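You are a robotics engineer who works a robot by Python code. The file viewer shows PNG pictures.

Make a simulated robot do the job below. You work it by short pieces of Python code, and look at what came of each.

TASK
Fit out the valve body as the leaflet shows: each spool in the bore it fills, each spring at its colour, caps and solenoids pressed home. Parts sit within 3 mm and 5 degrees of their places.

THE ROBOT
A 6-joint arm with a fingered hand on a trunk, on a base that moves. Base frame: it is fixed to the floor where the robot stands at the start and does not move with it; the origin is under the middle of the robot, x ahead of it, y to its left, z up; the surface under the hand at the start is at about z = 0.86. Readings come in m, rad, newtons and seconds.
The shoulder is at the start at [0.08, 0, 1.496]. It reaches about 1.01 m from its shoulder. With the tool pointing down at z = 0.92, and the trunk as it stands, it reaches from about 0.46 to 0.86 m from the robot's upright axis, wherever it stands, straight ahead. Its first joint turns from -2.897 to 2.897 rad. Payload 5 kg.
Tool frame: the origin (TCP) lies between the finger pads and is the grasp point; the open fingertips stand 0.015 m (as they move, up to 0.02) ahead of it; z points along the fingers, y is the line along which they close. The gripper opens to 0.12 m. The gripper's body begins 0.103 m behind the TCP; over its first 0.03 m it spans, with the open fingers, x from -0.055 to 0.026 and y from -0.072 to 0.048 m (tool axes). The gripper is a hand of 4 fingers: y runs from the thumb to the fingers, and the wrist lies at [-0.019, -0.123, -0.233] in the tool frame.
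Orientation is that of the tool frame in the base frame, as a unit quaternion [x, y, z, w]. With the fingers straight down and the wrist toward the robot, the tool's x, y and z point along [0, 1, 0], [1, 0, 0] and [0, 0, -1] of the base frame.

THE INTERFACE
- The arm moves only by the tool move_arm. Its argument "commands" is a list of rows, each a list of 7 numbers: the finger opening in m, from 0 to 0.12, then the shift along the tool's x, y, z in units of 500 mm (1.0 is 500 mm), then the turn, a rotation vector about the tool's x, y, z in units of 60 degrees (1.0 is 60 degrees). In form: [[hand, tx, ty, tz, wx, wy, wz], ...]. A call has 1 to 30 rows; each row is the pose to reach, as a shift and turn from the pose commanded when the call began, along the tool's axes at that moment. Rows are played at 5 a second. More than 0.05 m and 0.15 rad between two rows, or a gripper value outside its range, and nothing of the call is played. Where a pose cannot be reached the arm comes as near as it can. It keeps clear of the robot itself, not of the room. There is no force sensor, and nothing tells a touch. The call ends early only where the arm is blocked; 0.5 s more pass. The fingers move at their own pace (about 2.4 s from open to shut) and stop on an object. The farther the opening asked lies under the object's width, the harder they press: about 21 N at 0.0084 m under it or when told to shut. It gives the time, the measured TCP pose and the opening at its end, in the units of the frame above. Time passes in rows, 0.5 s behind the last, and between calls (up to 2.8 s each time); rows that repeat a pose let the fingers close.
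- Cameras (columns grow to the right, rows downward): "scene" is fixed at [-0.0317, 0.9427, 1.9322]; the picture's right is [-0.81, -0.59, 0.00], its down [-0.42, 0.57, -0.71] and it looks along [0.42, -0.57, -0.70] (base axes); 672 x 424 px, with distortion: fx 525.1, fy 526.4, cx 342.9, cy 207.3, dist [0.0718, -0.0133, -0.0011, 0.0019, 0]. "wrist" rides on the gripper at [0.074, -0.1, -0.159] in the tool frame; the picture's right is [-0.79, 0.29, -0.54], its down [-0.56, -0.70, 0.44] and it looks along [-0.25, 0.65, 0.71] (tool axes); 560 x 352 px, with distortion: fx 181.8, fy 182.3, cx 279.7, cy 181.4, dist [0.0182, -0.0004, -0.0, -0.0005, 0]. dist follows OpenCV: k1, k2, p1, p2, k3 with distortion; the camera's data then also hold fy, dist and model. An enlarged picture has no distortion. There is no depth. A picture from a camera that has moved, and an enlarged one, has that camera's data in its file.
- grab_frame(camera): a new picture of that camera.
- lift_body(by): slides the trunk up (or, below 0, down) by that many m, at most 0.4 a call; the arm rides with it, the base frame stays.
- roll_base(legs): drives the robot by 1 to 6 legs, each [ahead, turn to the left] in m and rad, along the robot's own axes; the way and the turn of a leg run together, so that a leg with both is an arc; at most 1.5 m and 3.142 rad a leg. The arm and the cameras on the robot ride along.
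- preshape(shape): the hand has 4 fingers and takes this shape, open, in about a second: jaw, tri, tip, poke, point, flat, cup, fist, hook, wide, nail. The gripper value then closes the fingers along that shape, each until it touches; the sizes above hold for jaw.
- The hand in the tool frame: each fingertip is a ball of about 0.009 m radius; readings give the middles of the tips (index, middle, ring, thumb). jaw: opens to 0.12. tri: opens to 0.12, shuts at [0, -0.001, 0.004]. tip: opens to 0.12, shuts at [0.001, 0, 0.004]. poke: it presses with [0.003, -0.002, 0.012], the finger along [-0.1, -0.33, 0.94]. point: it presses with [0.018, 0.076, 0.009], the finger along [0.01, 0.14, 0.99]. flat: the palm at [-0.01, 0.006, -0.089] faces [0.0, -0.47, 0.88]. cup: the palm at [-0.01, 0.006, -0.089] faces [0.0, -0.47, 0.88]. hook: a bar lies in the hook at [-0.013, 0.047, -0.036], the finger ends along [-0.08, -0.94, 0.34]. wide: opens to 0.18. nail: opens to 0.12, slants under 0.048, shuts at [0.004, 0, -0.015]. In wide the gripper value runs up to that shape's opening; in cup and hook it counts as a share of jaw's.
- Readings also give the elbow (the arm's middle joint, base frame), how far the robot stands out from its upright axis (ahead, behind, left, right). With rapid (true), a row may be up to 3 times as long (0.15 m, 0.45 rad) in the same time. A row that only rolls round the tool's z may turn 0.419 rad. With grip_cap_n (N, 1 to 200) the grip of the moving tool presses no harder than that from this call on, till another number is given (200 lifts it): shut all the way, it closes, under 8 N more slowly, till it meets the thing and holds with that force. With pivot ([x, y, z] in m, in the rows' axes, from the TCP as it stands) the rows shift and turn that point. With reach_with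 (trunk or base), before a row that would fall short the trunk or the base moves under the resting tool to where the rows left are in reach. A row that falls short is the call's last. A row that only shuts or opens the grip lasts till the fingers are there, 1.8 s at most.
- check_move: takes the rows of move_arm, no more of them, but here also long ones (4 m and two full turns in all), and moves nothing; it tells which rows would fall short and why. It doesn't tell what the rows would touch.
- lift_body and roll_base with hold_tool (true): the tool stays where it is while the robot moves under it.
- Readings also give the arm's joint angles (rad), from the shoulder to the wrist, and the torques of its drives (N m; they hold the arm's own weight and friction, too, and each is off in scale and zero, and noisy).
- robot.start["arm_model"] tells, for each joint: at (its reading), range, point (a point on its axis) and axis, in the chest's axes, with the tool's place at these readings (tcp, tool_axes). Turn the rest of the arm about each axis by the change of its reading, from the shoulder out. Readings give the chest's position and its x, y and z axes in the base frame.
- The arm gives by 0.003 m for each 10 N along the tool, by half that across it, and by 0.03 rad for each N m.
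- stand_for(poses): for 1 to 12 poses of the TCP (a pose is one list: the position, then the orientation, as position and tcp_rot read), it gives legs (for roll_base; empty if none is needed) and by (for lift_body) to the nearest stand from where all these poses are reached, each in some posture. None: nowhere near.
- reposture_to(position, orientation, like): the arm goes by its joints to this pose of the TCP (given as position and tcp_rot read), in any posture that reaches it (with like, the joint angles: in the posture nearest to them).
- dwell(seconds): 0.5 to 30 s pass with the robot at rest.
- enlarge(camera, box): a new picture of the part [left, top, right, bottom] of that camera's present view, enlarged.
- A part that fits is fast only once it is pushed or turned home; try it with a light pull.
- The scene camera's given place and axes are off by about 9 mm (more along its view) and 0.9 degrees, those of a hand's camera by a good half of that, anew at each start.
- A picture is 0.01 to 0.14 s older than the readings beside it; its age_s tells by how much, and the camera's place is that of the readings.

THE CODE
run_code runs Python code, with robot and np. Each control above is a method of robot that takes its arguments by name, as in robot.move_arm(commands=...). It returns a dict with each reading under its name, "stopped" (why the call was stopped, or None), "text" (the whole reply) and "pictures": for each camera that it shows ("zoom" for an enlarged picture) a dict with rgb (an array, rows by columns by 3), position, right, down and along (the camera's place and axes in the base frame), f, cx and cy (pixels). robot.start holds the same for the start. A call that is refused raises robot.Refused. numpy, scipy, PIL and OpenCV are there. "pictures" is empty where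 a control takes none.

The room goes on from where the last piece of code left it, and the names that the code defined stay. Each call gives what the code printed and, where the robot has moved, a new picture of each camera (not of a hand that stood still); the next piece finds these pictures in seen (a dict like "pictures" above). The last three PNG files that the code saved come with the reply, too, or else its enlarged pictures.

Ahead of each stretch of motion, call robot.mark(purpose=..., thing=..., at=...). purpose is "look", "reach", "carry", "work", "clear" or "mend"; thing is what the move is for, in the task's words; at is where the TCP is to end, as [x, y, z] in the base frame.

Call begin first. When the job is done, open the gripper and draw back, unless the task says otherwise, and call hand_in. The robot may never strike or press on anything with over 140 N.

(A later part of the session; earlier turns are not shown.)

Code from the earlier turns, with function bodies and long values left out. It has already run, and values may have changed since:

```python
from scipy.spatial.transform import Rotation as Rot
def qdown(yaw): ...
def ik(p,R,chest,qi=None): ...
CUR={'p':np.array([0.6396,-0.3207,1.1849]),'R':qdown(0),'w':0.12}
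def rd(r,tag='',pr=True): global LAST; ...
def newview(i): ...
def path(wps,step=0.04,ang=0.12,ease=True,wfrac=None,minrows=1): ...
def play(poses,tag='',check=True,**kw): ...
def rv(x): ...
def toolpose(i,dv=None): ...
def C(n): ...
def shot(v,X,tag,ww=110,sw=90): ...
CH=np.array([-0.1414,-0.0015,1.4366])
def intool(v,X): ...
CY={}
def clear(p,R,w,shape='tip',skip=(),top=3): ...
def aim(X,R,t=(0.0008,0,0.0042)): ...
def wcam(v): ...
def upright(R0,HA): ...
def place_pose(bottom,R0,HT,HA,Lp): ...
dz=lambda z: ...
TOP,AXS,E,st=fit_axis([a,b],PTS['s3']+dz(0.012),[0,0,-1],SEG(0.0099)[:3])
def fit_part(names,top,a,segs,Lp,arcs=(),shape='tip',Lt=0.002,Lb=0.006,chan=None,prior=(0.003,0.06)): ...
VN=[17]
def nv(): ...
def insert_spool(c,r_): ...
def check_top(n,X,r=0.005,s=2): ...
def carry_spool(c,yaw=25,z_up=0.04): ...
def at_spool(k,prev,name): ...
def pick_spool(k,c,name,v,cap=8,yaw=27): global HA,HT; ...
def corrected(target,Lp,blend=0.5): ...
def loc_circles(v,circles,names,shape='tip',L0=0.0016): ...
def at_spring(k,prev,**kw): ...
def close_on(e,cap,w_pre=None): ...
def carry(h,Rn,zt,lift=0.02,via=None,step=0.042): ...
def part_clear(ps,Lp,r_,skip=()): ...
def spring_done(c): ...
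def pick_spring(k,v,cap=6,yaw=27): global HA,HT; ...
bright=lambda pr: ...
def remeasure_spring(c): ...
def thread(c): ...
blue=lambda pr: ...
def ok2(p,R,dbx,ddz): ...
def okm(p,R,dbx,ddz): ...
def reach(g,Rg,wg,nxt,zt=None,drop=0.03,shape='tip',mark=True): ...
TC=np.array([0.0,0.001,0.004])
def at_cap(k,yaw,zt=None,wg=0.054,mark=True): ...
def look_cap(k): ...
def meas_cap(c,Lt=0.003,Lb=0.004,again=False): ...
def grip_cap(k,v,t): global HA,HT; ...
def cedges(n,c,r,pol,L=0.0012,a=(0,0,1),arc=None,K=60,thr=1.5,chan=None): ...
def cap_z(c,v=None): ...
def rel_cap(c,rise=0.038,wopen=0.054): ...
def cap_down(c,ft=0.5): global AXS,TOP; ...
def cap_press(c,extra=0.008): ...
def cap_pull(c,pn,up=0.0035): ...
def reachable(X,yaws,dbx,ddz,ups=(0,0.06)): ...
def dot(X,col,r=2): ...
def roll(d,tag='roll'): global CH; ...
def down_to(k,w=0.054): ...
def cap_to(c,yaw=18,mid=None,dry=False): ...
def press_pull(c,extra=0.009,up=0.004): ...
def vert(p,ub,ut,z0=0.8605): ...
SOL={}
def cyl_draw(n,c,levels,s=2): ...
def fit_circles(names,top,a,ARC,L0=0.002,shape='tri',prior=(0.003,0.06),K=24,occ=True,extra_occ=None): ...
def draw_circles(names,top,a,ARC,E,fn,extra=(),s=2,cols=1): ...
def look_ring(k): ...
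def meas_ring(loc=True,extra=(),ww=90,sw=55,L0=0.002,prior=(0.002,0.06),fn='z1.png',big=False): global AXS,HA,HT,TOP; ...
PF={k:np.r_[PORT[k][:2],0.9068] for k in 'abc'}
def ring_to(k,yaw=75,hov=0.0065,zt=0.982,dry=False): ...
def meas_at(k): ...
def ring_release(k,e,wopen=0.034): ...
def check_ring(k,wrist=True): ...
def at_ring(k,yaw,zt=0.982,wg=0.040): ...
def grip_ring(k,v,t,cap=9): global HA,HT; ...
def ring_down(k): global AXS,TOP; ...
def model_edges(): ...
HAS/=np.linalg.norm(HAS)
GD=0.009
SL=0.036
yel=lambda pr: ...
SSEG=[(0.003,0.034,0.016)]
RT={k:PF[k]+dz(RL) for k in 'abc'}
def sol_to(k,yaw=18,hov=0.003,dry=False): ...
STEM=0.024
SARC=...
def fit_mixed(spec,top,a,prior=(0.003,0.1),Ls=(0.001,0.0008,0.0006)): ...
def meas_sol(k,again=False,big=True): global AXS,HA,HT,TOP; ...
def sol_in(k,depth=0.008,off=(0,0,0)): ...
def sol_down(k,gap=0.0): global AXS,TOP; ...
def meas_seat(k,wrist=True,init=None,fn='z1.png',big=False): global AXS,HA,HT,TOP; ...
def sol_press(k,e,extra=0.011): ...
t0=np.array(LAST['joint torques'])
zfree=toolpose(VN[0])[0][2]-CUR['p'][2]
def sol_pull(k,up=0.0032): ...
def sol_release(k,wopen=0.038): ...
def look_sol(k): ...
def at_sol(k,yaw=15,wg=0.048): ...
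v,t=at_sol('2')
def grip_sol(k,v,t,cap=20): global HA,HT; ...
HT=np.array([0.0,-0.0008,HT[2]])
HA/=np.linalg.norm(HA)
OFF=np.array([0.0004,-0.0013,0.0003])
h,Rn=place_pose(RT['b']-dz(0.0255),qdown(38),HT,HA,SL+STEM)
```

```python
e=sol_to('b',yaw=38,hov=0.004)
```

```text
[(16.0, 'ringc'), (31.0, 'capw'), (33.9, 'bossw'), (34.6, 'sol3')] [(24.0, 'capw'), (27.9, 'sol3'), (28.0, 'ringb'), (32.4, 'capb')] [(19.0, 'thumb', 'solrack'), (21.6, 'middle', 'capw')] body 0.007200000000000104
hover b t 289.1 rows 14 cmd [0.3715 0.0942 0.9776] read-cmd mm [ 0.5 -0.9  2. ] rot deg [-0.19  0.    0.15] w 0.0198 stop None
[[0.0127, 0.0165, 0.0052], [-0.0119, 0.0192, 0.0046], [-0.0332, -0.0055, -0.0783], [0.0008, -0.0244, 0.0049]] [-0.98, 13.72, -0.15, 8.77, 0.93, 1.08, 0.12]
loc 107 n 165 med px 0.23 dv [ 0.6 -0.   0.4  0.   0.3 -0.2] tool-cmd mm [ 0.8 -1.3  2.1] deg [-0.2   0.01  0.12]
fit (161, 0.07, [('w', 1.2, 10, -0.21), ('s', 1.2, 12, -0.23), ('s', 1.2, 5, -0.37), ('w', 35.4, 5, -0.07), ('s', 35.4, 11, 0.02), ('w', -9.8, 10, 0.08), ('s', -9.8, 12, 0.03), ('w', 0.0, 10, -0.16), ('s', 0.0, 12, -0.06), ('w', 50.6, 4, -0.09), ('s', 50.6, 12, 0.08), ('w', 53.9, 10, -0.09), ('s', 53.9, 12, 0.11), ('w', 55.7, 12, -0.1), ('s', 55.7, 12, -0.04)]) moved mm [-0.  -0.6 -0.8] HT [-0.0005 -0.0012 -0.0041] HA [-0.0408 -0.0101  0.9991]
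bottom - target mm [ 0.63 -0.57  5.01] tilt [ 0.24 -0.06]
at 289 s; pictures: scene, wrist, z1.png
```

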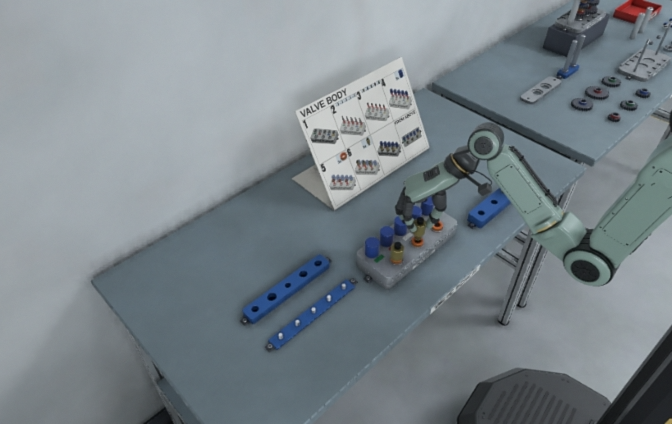

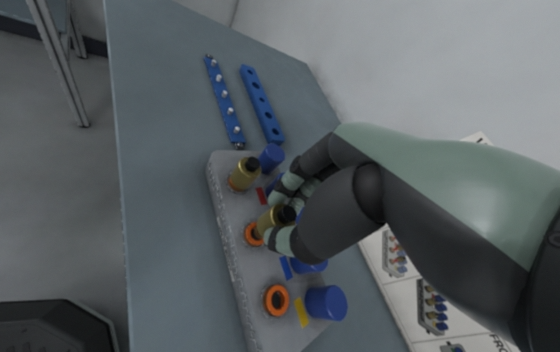

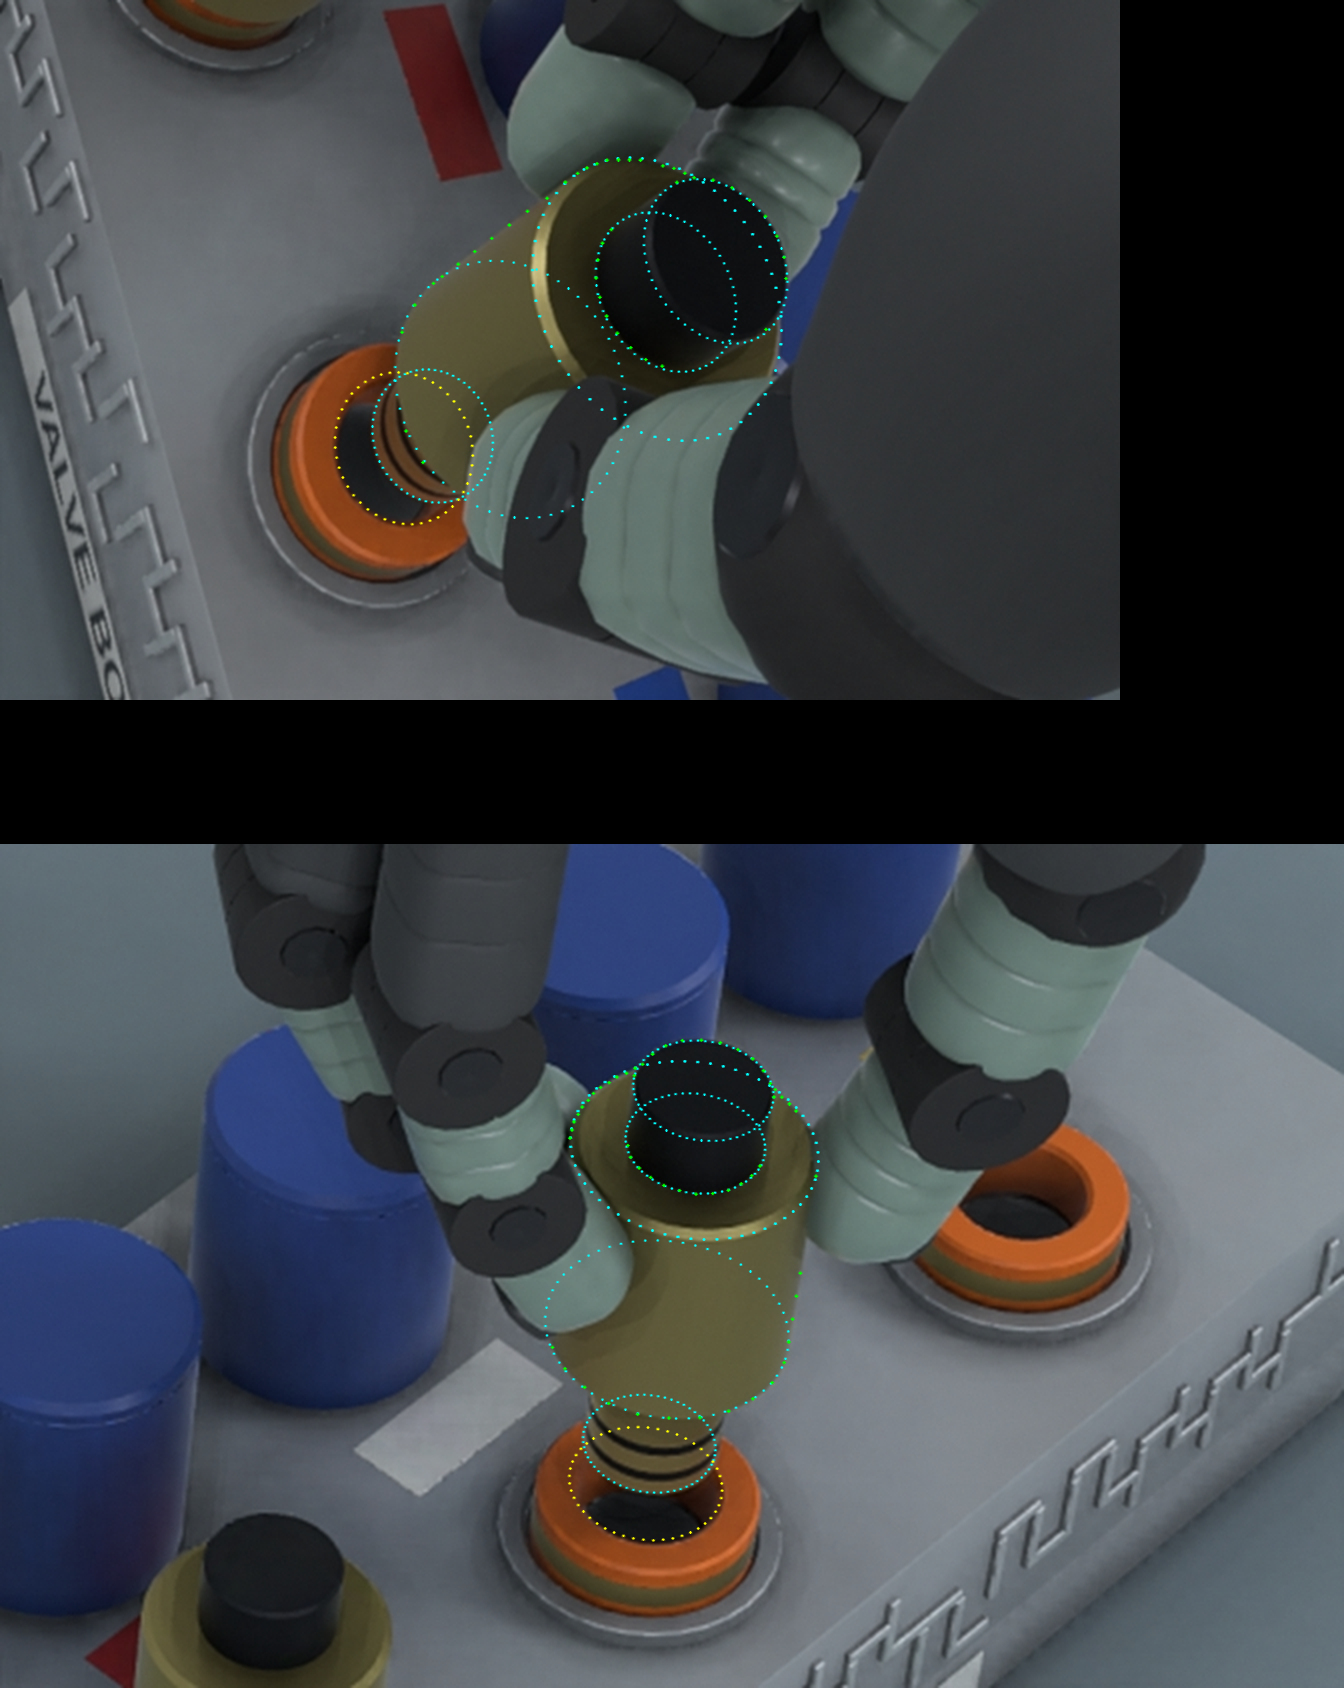

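```python
OFF=np.array([0.0007,-0.0011,0.0012])
e=sol_in('b')
def sol_down(k,gap=0.0):
    global AXS,TOP
    bot=TOP+AXS*(SL+STEM); a=0.5*AXS+0.5*np.array([0,0,-1.]); a/=np.linalg.norm(a); AXS=a; TOP=bot-a*(SL+STEM); h=(bot-RT[k])[2]
    p1,Rn=corrected(RT[k],SL+STEM,blend=0.3)
    zs=[z for z in(-0.010,-0.013,-0.017,-0.021) if z<h-0.001]+[-STEM+gap]
    r=play([(p1+dz(z),Rn,0) for z in zs],'down '+k); print(r['fingertips'],r['joint torques'])
    return meas_seat(k)
if e[2]<-0.0055 and np.linalg.norm(e[:2])<0.0011 and np.degrees(np.linalg.norm(AXS[:2]))<1.5: e=sol_down('b')
```

```text
in b t 291.0 rows 4 cmd [0.3712 0.0946 0.9651] read-cmd mm [ 0.1 -0.4  0.9] rot deg [-0.    0.28  0.06] w 0.0198 stop None
[[0.0122, 0.0173, 0.0059], [-0.0119, 0.0192, 0.0046], [-0.0332, -0.0055, -0.0783], [0.0007, -0.0233, 0.003]] [-1.83, 12.47, -0.31, 8.47, 1.06, 0.93, 0.07]
loc 108 n 153 med px 0.23 dv [ 0.8 -0.3  0.   0.2  0.1  0.2] tool-cmd mm [ 0.6 -1.2  1.2] deg [-0.02  0.18  0.07]
fit (92, 0.12, [('w', 1.2, 11, -0.14), ('s', 1.2, 10, -0.24), ('s', 1.2, 4, -0.4), ('w', 35.4, 5, -0.07), ('s', 35.4, 5, -0.03), ('w', -9.8, 12, 0.03), ('s', -9.8, 12, -0.02), ('w', 0.0, 10, -0.2), ('s', 0.0, 12, -0.06)]) moved mm [-0.1  0.6  0.3] HT [ 0.0001 -0.0009 -0.0044] HA [-0.0482 -0.0307  0.9984]
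bottom - target mm [-1.12 -0.39 -8.2 ] tilt [-0.84 -0.89]
at 291 s; pictures: scene, wrist, z1.png
```

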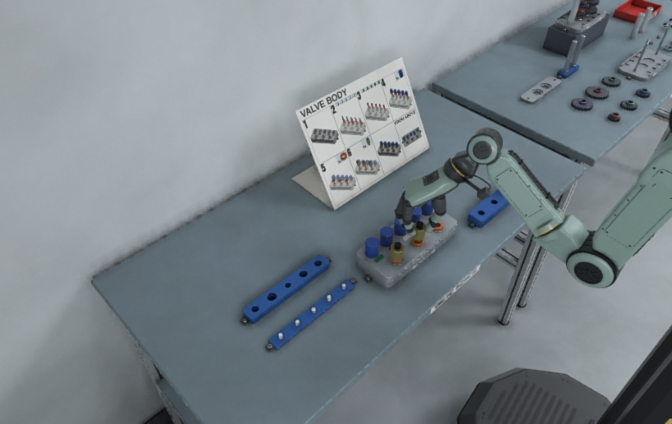

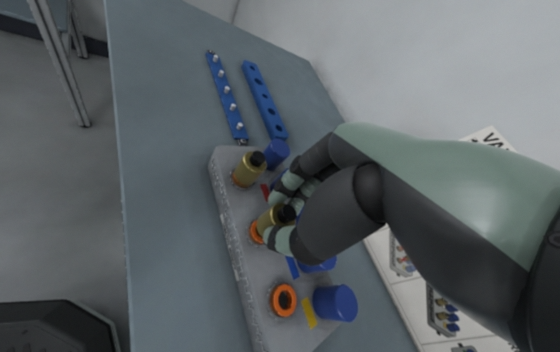

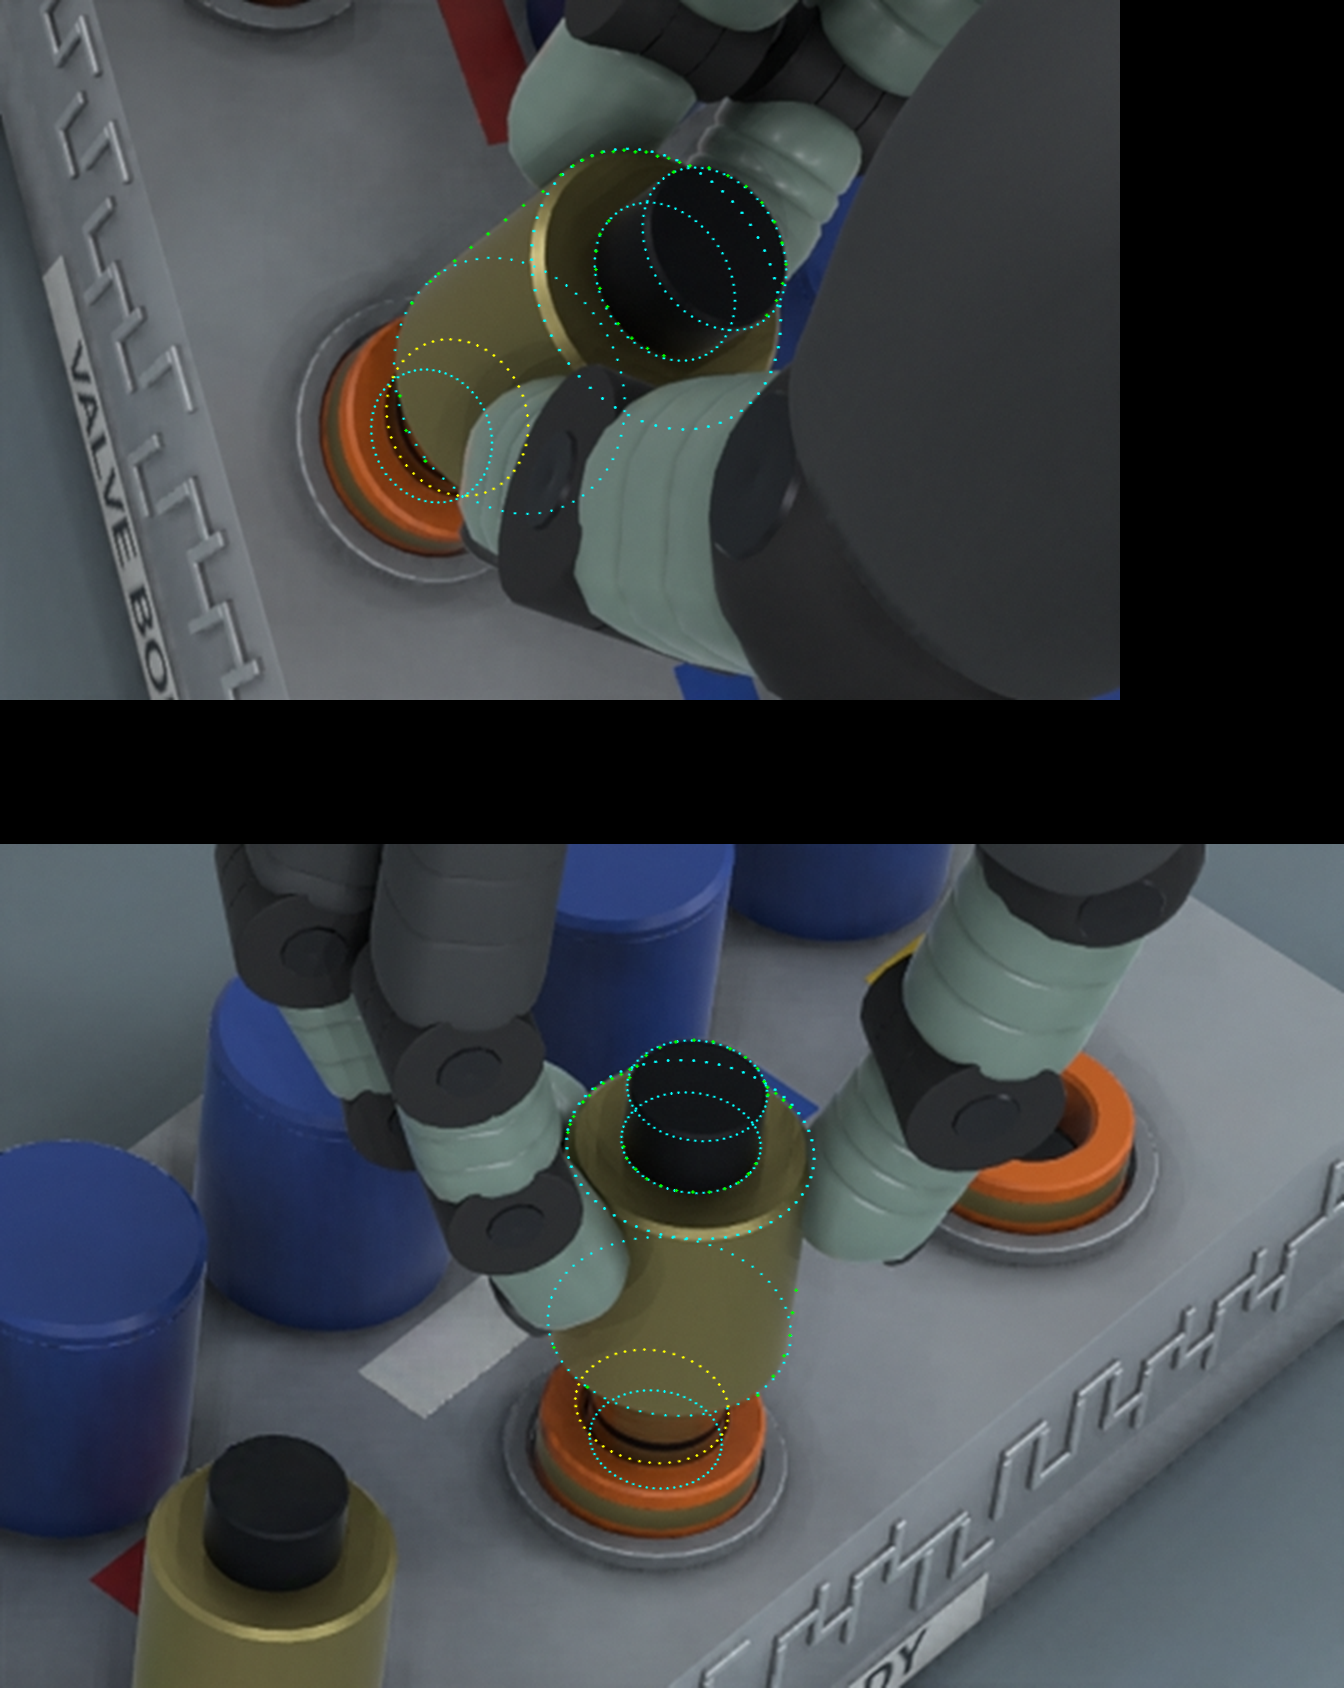

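```python
TOP=TOP-np.r_[0.4*e[:2],0]
e=sol_down('b')
```

```text
down b t 292.4 rows 5 cmd [0.3714 0.0944 0.9493] read-cmd mm [ 0.1 -1.1  0.8] rot deg [-0.18  0.18  0.15] w 0.0198 stop None
[[0.0122, 0.0173, 0.0059], [-0.0127, 0.0192, 0.0036], [-0.0332, -0.0055, -0.0783], [0.0007, -0.0233, 0.003]] [-1.28, 12.33, 0.27, 9.45, 1.15, 1.11, 0.06]
loc 109 n 138 med px 0.22 dv [ 0.5 -0.5  0.5  0.5  0.1 -0.5] tool-cmd mm [ 0.5 -1.6  0.9] deg [-0.16  0.1   0.17]
sol b fit (104, 0.08) body bottom - ring top mm [ 0.09 -0.33 -0.39] top z 0.95441 tilt [ 0.1 -0.3] HT [-0.0001 -0.0008 -0.0042]
at 292 s; pictures: scene, wrist, z1.png
```

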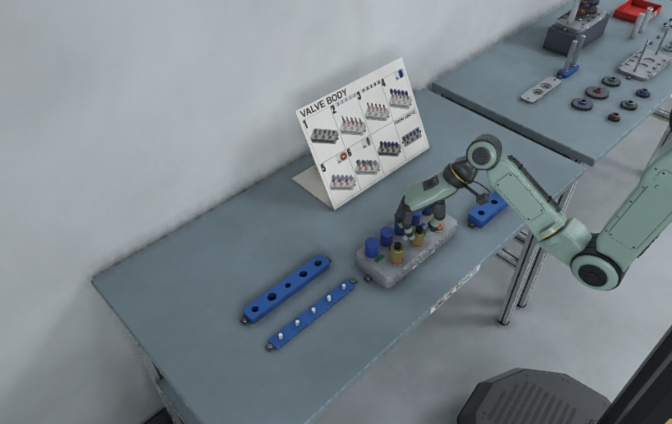

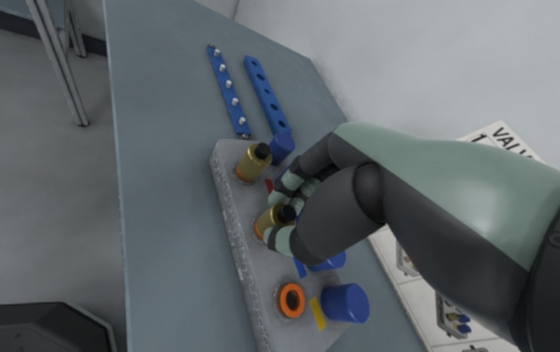

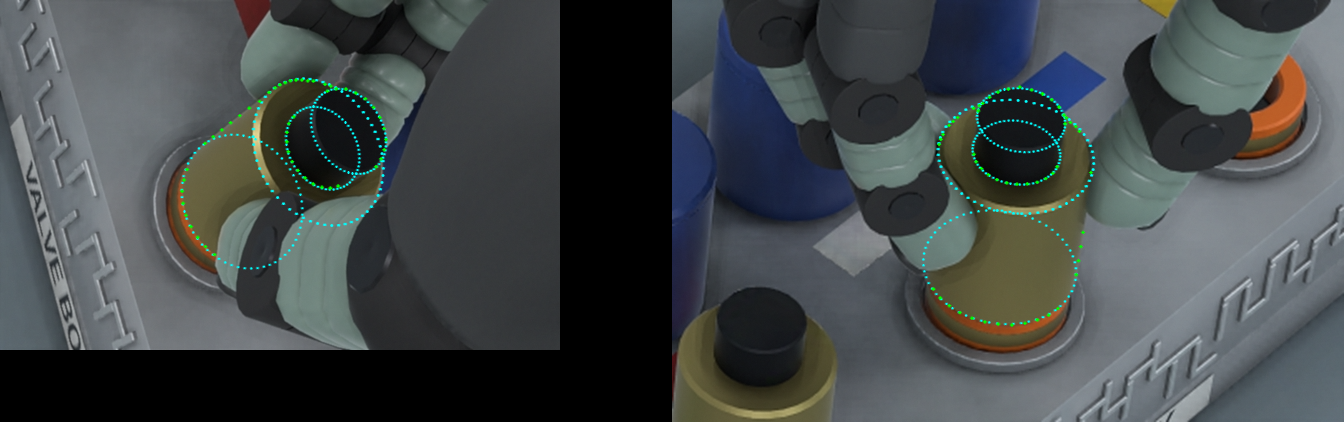

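```python
t0=np.array(LAST['joint torques']); zfree=toolpose(VN[0])[0][2]-CUR['p'][2]
pn,e=sol_press('b',e)
assert e[2]<-0.0003
e=sol_pull('b')
```

```text
press b t 293.2 rows 3 cmd [0.3714 0.0944 0.9383] read-cmd mm [-0.4 -1.  10.7] rot deg [-0.13 -0.48  0.03] w 0.0201 stop None
[[0.012, 0.0171, 0.0047], [-0.0123, 0.018, 0.0042], [-0.0332, -0.0055, -0.0783], [0.0003, -0.0236, 0.0033]] [-1.65 -6.55 -0.18 -8.13 -1.4  -1.44 -0.21]
loc 110 n 127 med px 0.2 dv [ 1.1  0.4  0.1  0.5  0.2 -0.4] tool-cmd mm [ 0.9 -1.4 10.5] deg [-0.11 -0.47  0.03]
sol b fit (105, 0.09) body bottom - ring top mm [ 0.4  -0.28 -0.59] top z 0.95421 tilt [ 0.1 -0.1] HT [-0.0002 -0.001  -0.0055]
pull b t 294.1 rows 2 cmd [0.3714 0.0944 0.952 ] read-cmd mm [ 0.5 -0.9 -2.1] rot deg [-0.23  0.08  0.04] w 0.0194 stop None
[[0.0104, 0.0168, 0.006], [-0.0109, 0.0191, 0.0051], [-0.0332, -0.0055, -0.0783], [0.0003, -0.0236, 0.0033]] [-1.54  2.59 -0.33  1.84  0.71  0.08  0.13]
loc 111 n 140 med px 0.25 dv [ 0.2  0.   0.6  0.5  0.2 -0.4] tool-cmd mm [ 0.3 -1.6 -1.5] deg [-0.22  0.1  -0.01]
sol b fit (102, 0.07) body bottom - ring top mm [ 0.27 -0.31 -0.29] top z 0.95451 tilt [ 0.1 -0.1] HT [-0.0004 -0.0006 -0.004 ]
at 294 s; pictures: scene, wrist, z1.png
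```

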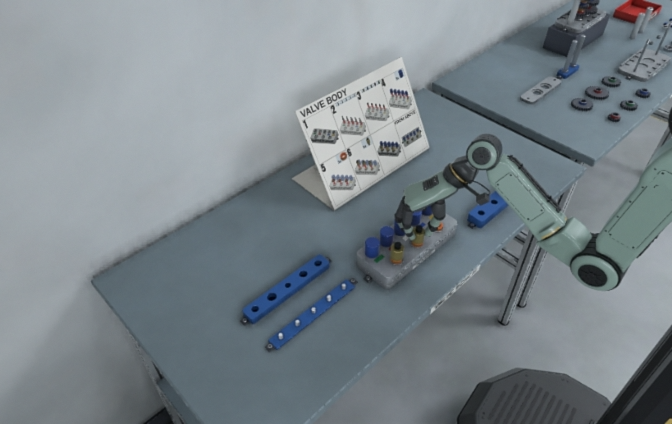

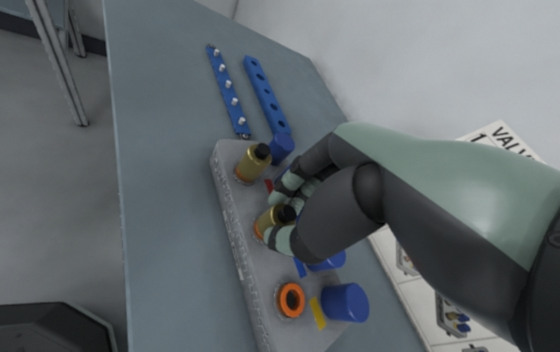

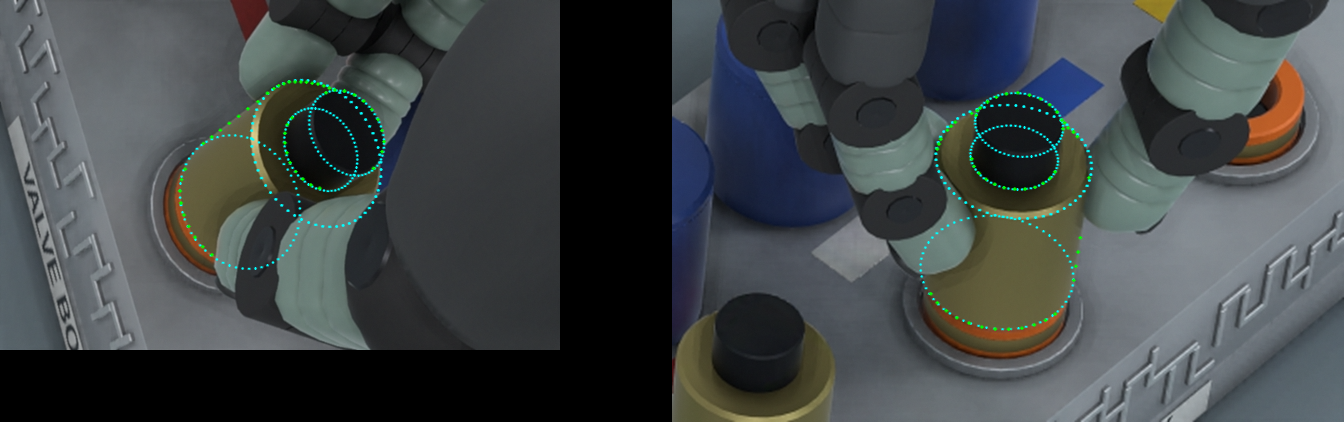

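```python
sol_release('b')
OFF=np.array([0.0006,-0.0008,0.0012])
v,t=at_sol('3')
```

```text
[(4.7, 'middle', 'capw'), (16.0, 'middle', 'capr')]
release b t 296.3 rows 4 cmd [0.3714 0.0944 0.992 ] read-cmd mm [ 1.2 -0.6  0.3] rot deg [-0.23 -0.18  0.14] w 0.0384 stop None
[(8.8, 'middle', 'sol3'), (8.8, 'middle', 'sol3'), (10.6, 'middle', 'sol3'), (21.3, 'thumb', 'knob3'), (21.4, 'index', 'knobb'), (27.3, 'index', 'knobb')]
at sol 3 t 299.0 rows 12 cmd [ 0.2778 -0.2488  0.9195] read-cmd mm [-1.8 -1.   2.3] rot deg [0.03 0.06 0.12] w 0.0478 stop None
[[0.011, 0.0332, 0.0049], [-0.0123, 0.0327, 0.0042], [-0.0331, -0.009, -0.0661], [0.0001, -0.0346, 0.0045]] top in tool by readings [ 0.0002  0.0041 -0.0044] by picture [-0.0018  0.0042 -0.0033] (15, 33, 0.03, [np.float64(2.78)])
at 299 s; pictures: scene, wrist, z1.png
```

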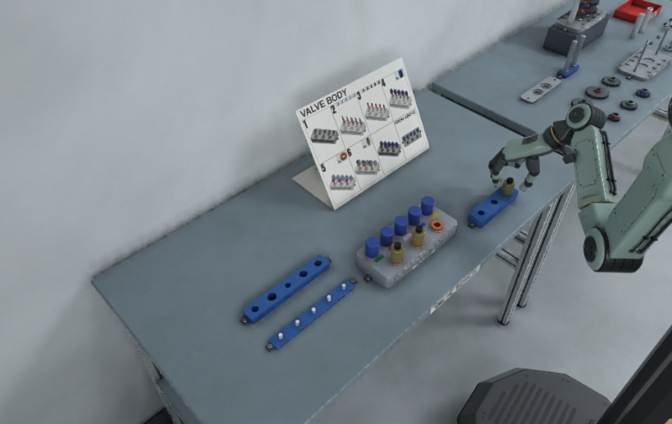

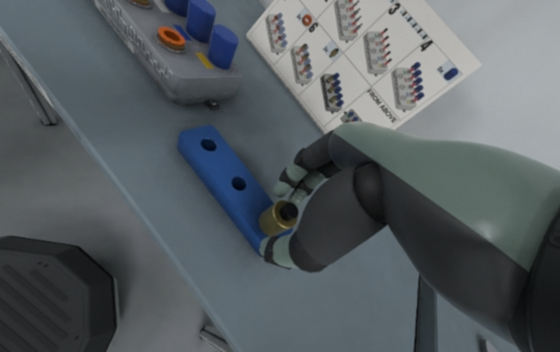

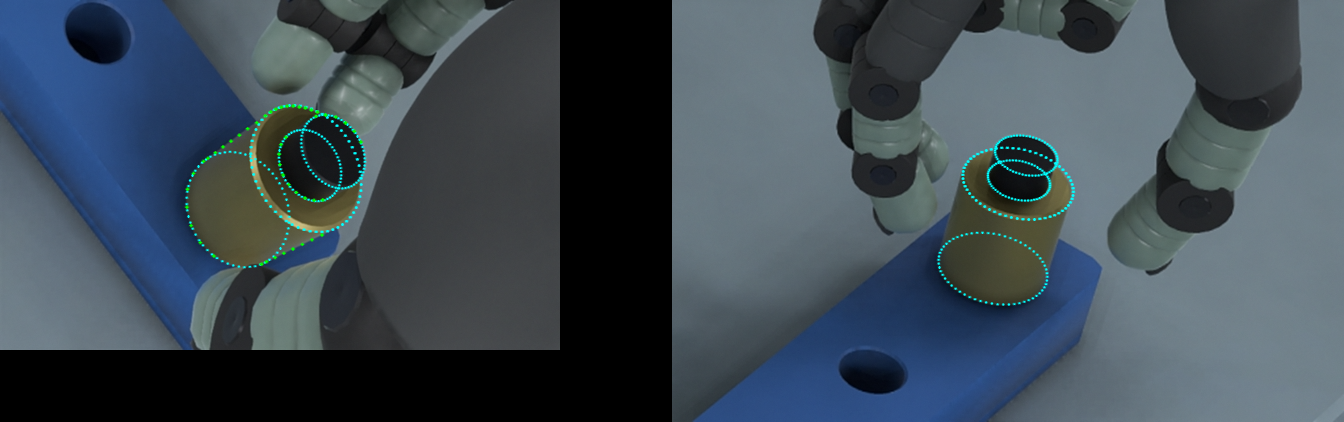

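```python
grip_sol('3',v,t)
assert abs(HT[0])<0.002 and -0.008<HT[2]<-0.003
HT=np.array([-0.0002,-0.0009,HT[2]+0.0005]); HA=np.array([-0.042,-0.015,1.0]); HA/=np.linalg.norm(HA)
OFF=np.array([0.0005,-0.0013,0.0008])
h,Rn=place_pose(RT['c']-dz(0.0255),qdown(16),HT,HA,SL+STEM); print(clear(h,Rn,0.021,'tri'),clear(h,Rn,0.038,'tri'))
e=sol_to('c',yaw=16,hov=0.004)
```

```text
close t 300.7 rows 2 cmd [ 0.2824 -0.2493  0.9187] read-cmd mm [-0.5  0.3  0.9] rot deg [0.03 0.06 0.12] w 0.0243 stop None
[[0.0123, 0.0192, 0.0044], [-0.0113, 0.0177, 0.0061], [-0.0331, -0.009, -0.0661], [-0.0005, -0.0273, 0.0032]]
[-1.56, 12.88, 0.16, 8.15, 1.0, 0.11, 0.07]
top [ 0.2792 -0.25    0.9252] tilt [-0.4  0.6] HT [ 0.     -0.0022 -0.0051] HA [-0.0184 -0.0101  0.9998] (16, 71, 0.12, [np.float64(2.73), np.float64(2.29)])
[(9.6, 'middle', 'capb'), (10.2, 'index', 'capb'), (13.3, 'middle', 'capy')] [(3.1, 'middle', 'capb'), (3.9, 'index', 'capb'), (11.3, 'middle', 'capy')]
[(34.3, 'capy'), (36.5, 'capb'), (39.5, 'bossb'), (39.8, 'bossy')] [(28.0, 'ringc'), (28.6, 'capy'), (29.5, 'capb'), (40.2, 'springb')] [(19.7, 'thumb', 'solrack'), (26.1, 'middle', 'capb')] body 0.007200000000000104
hover c t 303.9 rows 14 cmd [0.3599 0.0152 0.9774] read-cmd mm [-1.8  0.7  1.9] rot deg [-0.03  0.27  0.11] w 0.0221 stop None
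[[0.0119, 0.0177, 0.0045], [-0.0119, 0.0182, 0.0039], [-0.0325, -0.0053, -0.0772], [-0.0003, -0.0237, 0.0029]] [-2.02, 11.71, 0.6, 9.68, 0.88, 1.41, -0.03]
loc 114 n 199 med px 0.28 dv [ 0.2  0.4 -0.5  0.4  0.5 -0.6] tool-cmd mm [-1.5  0.9  1.3] deg [-0.05  0.31  0.04]
fit (162, 0.08, [('w', 1.2, 11, -0.18), ('s', 1.2, 10, -0.36), ('s', 1.2, 7, -0.33), ('w', 35.4, 6, -0.04), ('s', 35.4, 10, -0.16), ('w', -9.8, 11, -0.03), ('s', -9.8, 12, -0.01), ('w', 0.0, 11, -0.06), ('s', 0.0, 12, -0.09), ('w', 50.6, 4, -0.07), ('s', 50.6, 12, 0.11), ('w', 53.9, 10, -0.06), ('s', 53.9, 12, 0.15), ('w', 55.7, 12, -0.09), ('s', 55.7, 12, -0.02)]) moved mm [-0.4  0.3  0.6] HT [ 0.0002 -0.0012 -0.0052] HA [-0.0465 -0.0126  0.9988]
bottom - target mm [-2.51  2.23  5.14] tilt [-0.11 -0.26]
at 304 s; pictures: scene, wrist, z2.png, z1.png
```

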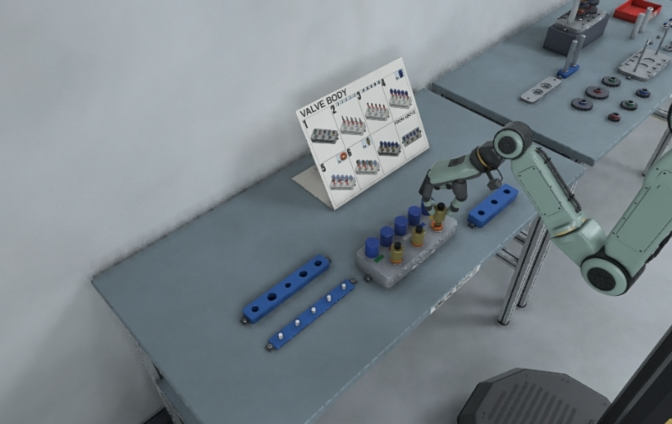

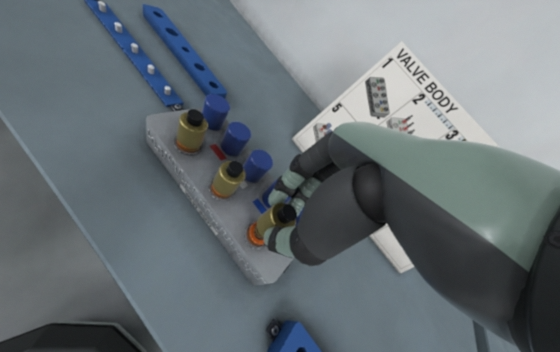

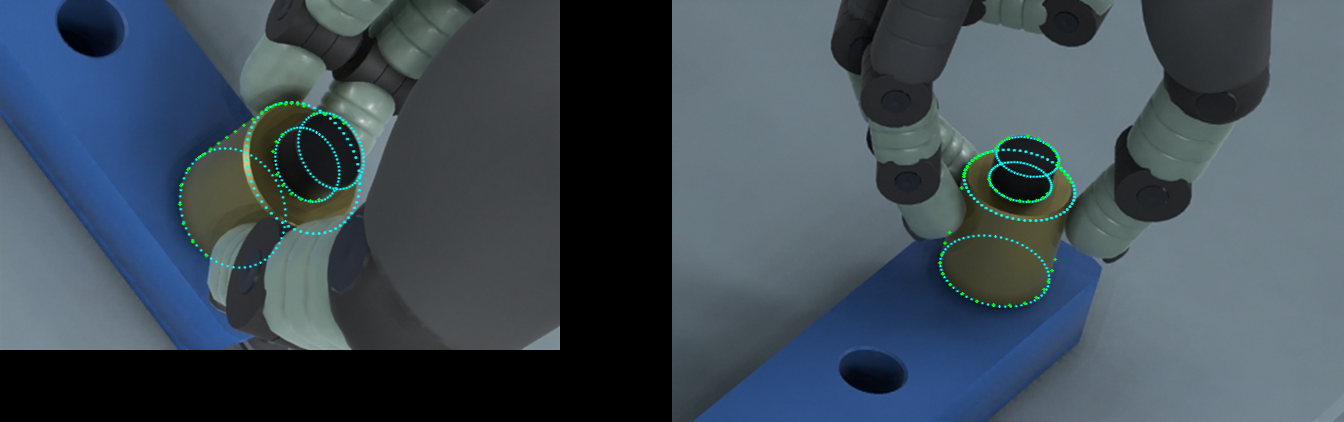

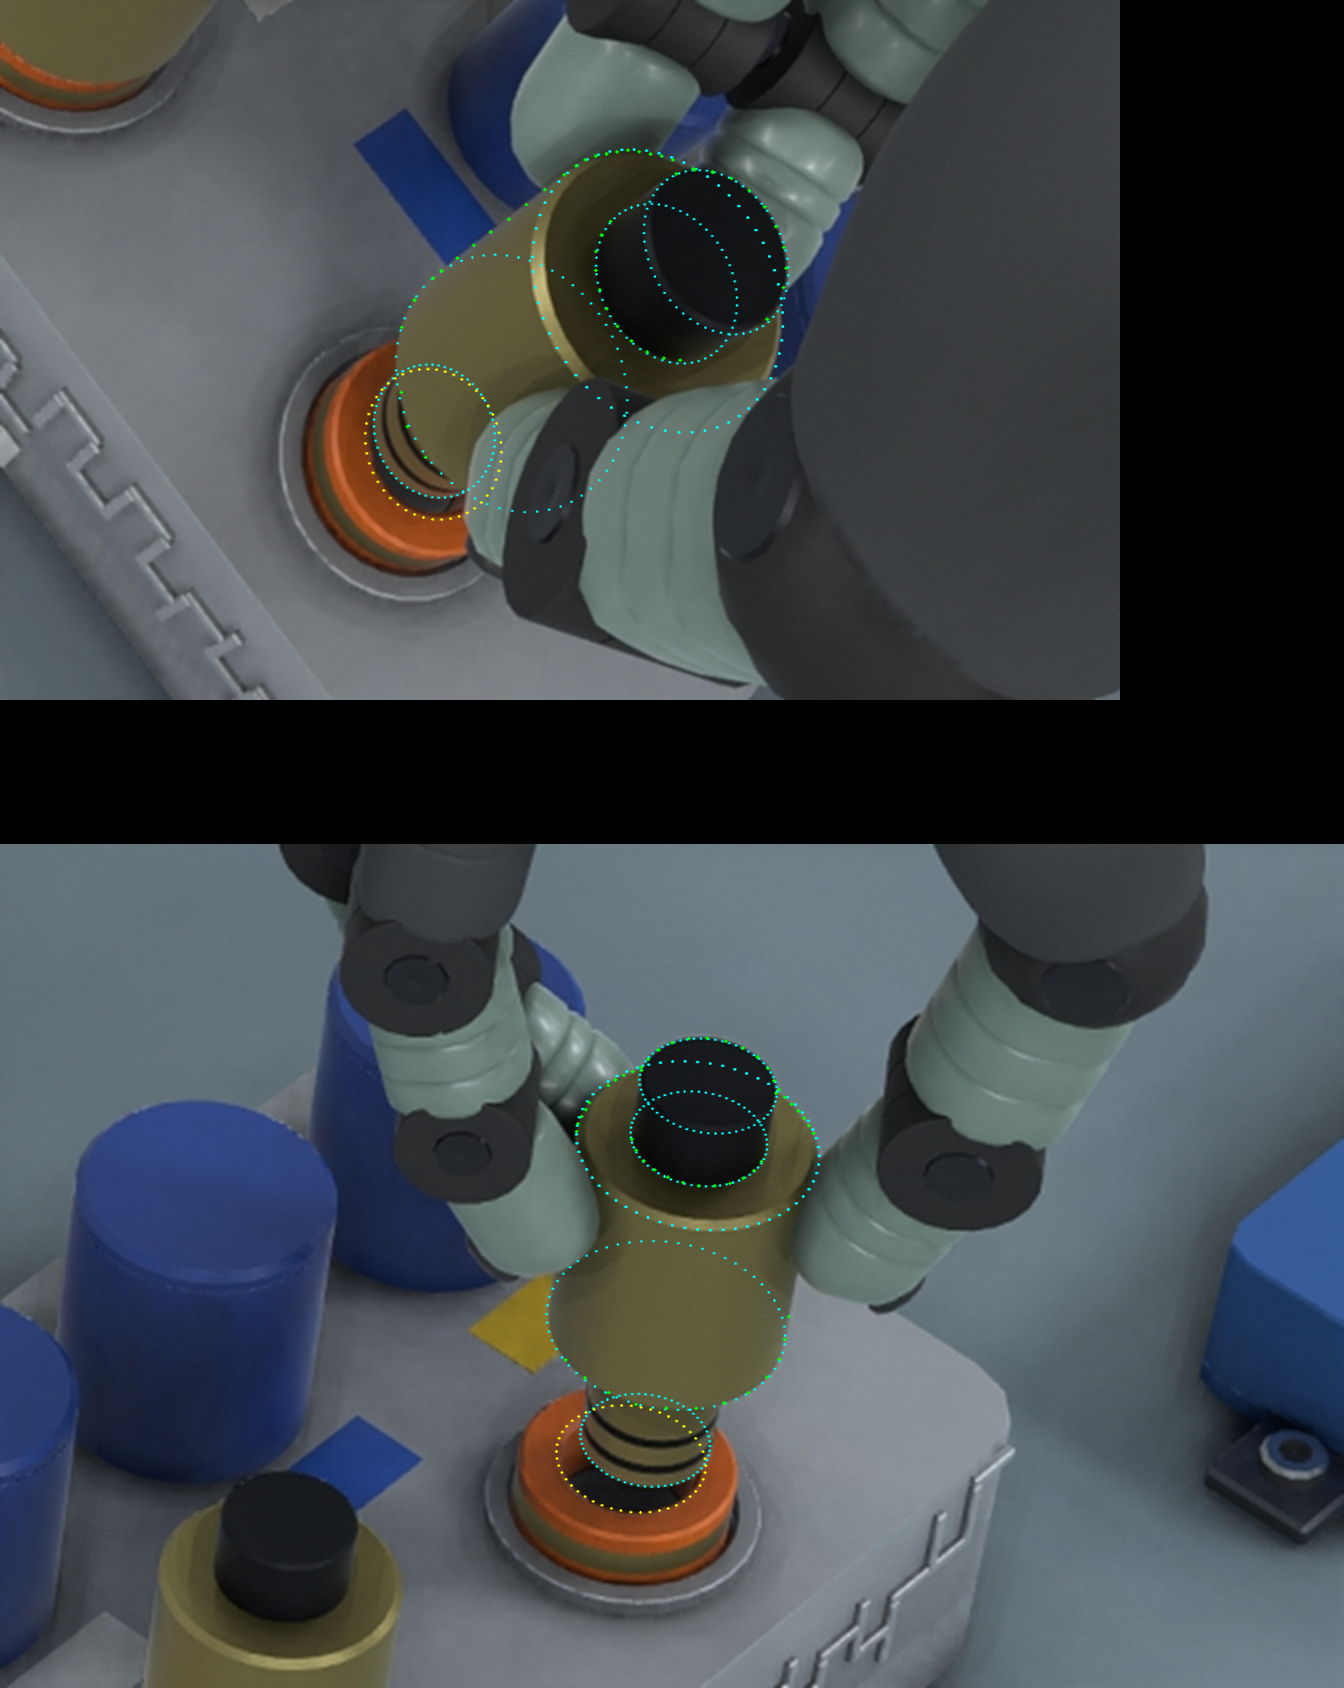

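```python
off=np.array([0.00035,0,0])
p1,Rn=corrected(RT['c']+off,SL+STEM)
r=play([(p1+dz(0.0035),Rn,0),(p1+dz(0.0015),Rn,0)],'align c')
e=meas_sol('c',big=False)
```

```text
align c t 304.6 rows 2 cmd [0.3616 0.0138 0.974 ] read-cmd mm [-0.7  0.3  1.5] rot deg [ 0.1  -0.05  0.03] w 0.0221 stop None
loc 115 n 197 med px 0.25 dv [ 0.1 -0.   0.1  0.5  0.3 -0.5] tool-cmd mm [-0.6  0.1  1.5] deg [0.11 0.01 0.03]
fit (163, 0.08, [('w', 1.2, 12, -0.18), ('s', 1.2, 12, -0.34), ('s', 1.2, 7, -0.3), ('w', 35.4, 5, -0.0), ('s', 35.4, 8, -0.12), ('w', -9.8, 11, -0.06), ('s', -9.8, 12, 0.02), ('w', 0.0, 11, -0.06), ('s', 0.0, 12, -0.14), ('w', 50.6, 4, -0.07), ('s', 50.6, 12, 0.07), ('w', 53.9, 10, -0.05), ('s', 53.9, 12, 0.13), ('w', 55.7, 12, -0.06), ('s', 55.7, 12, -0.08)]) moved mm [ 0. -0.  0.] HT [ 0.0002 -0.0012 -0.0052] HA [-0.0468 -0.0131  0.9988]
bottom - target mm [0.6  0.38 1.98] tilt [0.29 0.13]
at 305 s; pictures: scene, wrist, z1.png
```

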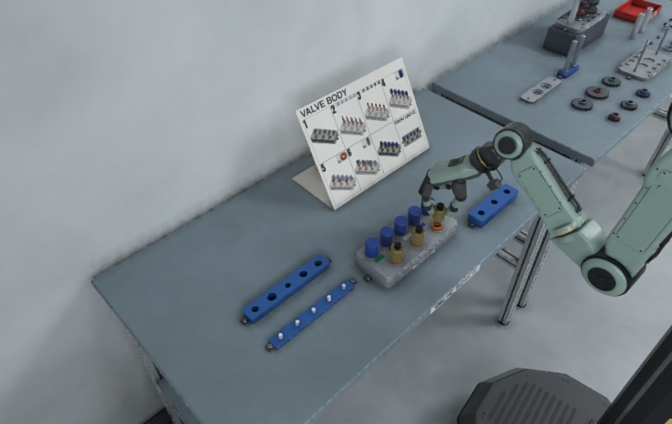

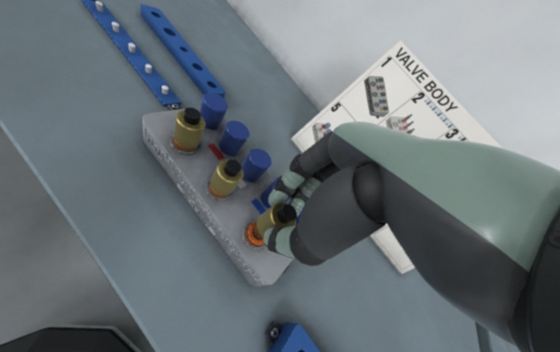

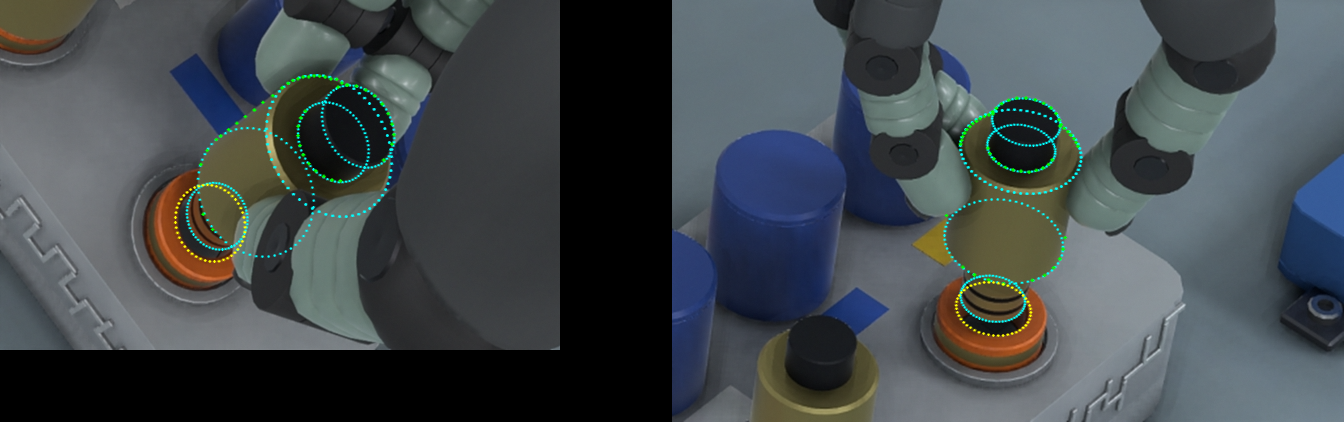

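```python
OFF=np.array([0.0,-0.0005,0.0012])
e=sol_in('c',depth=0.007,off=(0.0003,0,0))
if e[2]<-0.005 and np.linalg.norm(e[:2])<0.0013 and np.degrees(np.linalg.norm(AXS[:2]))<1.6:
    TOP=TOP-np.r_[0.3*e[:2],0]; e=sol_down('c')
```

```text
in c t 305.5 rows 3 cmd [0.3613 0.0138 0.9652] read-cmd mm [-1.1  0.3  0.8] rot deg [-0.02  0.28 -0.05] w 0.0221 stop None
[[0.0119, 0.0177, 0.0045], [-0.0119, 0.0182, 0.0039], [-0.0325, -0.0053, -0.0772], [-0.0003, -0.0237, 0.0029]] [-1.75, 10.45, 0.31, 9.7, 0.84, 1.31, 0.02]
loc 116 n 203 med px 0.26 dv [0.8 0.2 0.5 0.1 0.3 0.3] tool-cmd mm [-0.3  0.1  1.5] deg [-0.04  0.23  0.04]
fit (79, 0.1, [('w', 1.2, 5, -0.14), ('s', 1.2, 3, -0.25), ('s', 1.2, 6, 0.02), ('w', -9.8, 12, -0.2), ('s', -9.8, 12, -0.05), ('w', 0.0, 12, -0.12), ('s', 0.0, 12, -0.1), ('s', 50.6, 6, 0.11)]) moved mm [0.1 0.  0.2] HT [ 0.0002 -0.001  -0.0055] HA [-0.0747  0.0434  0.9963]
bottom - target mm [ 3.93 -0.42 -6.47] tilt [ 3.33 -0.8 ]
at 306 s; pictures: scene, wrist, z1.png
```

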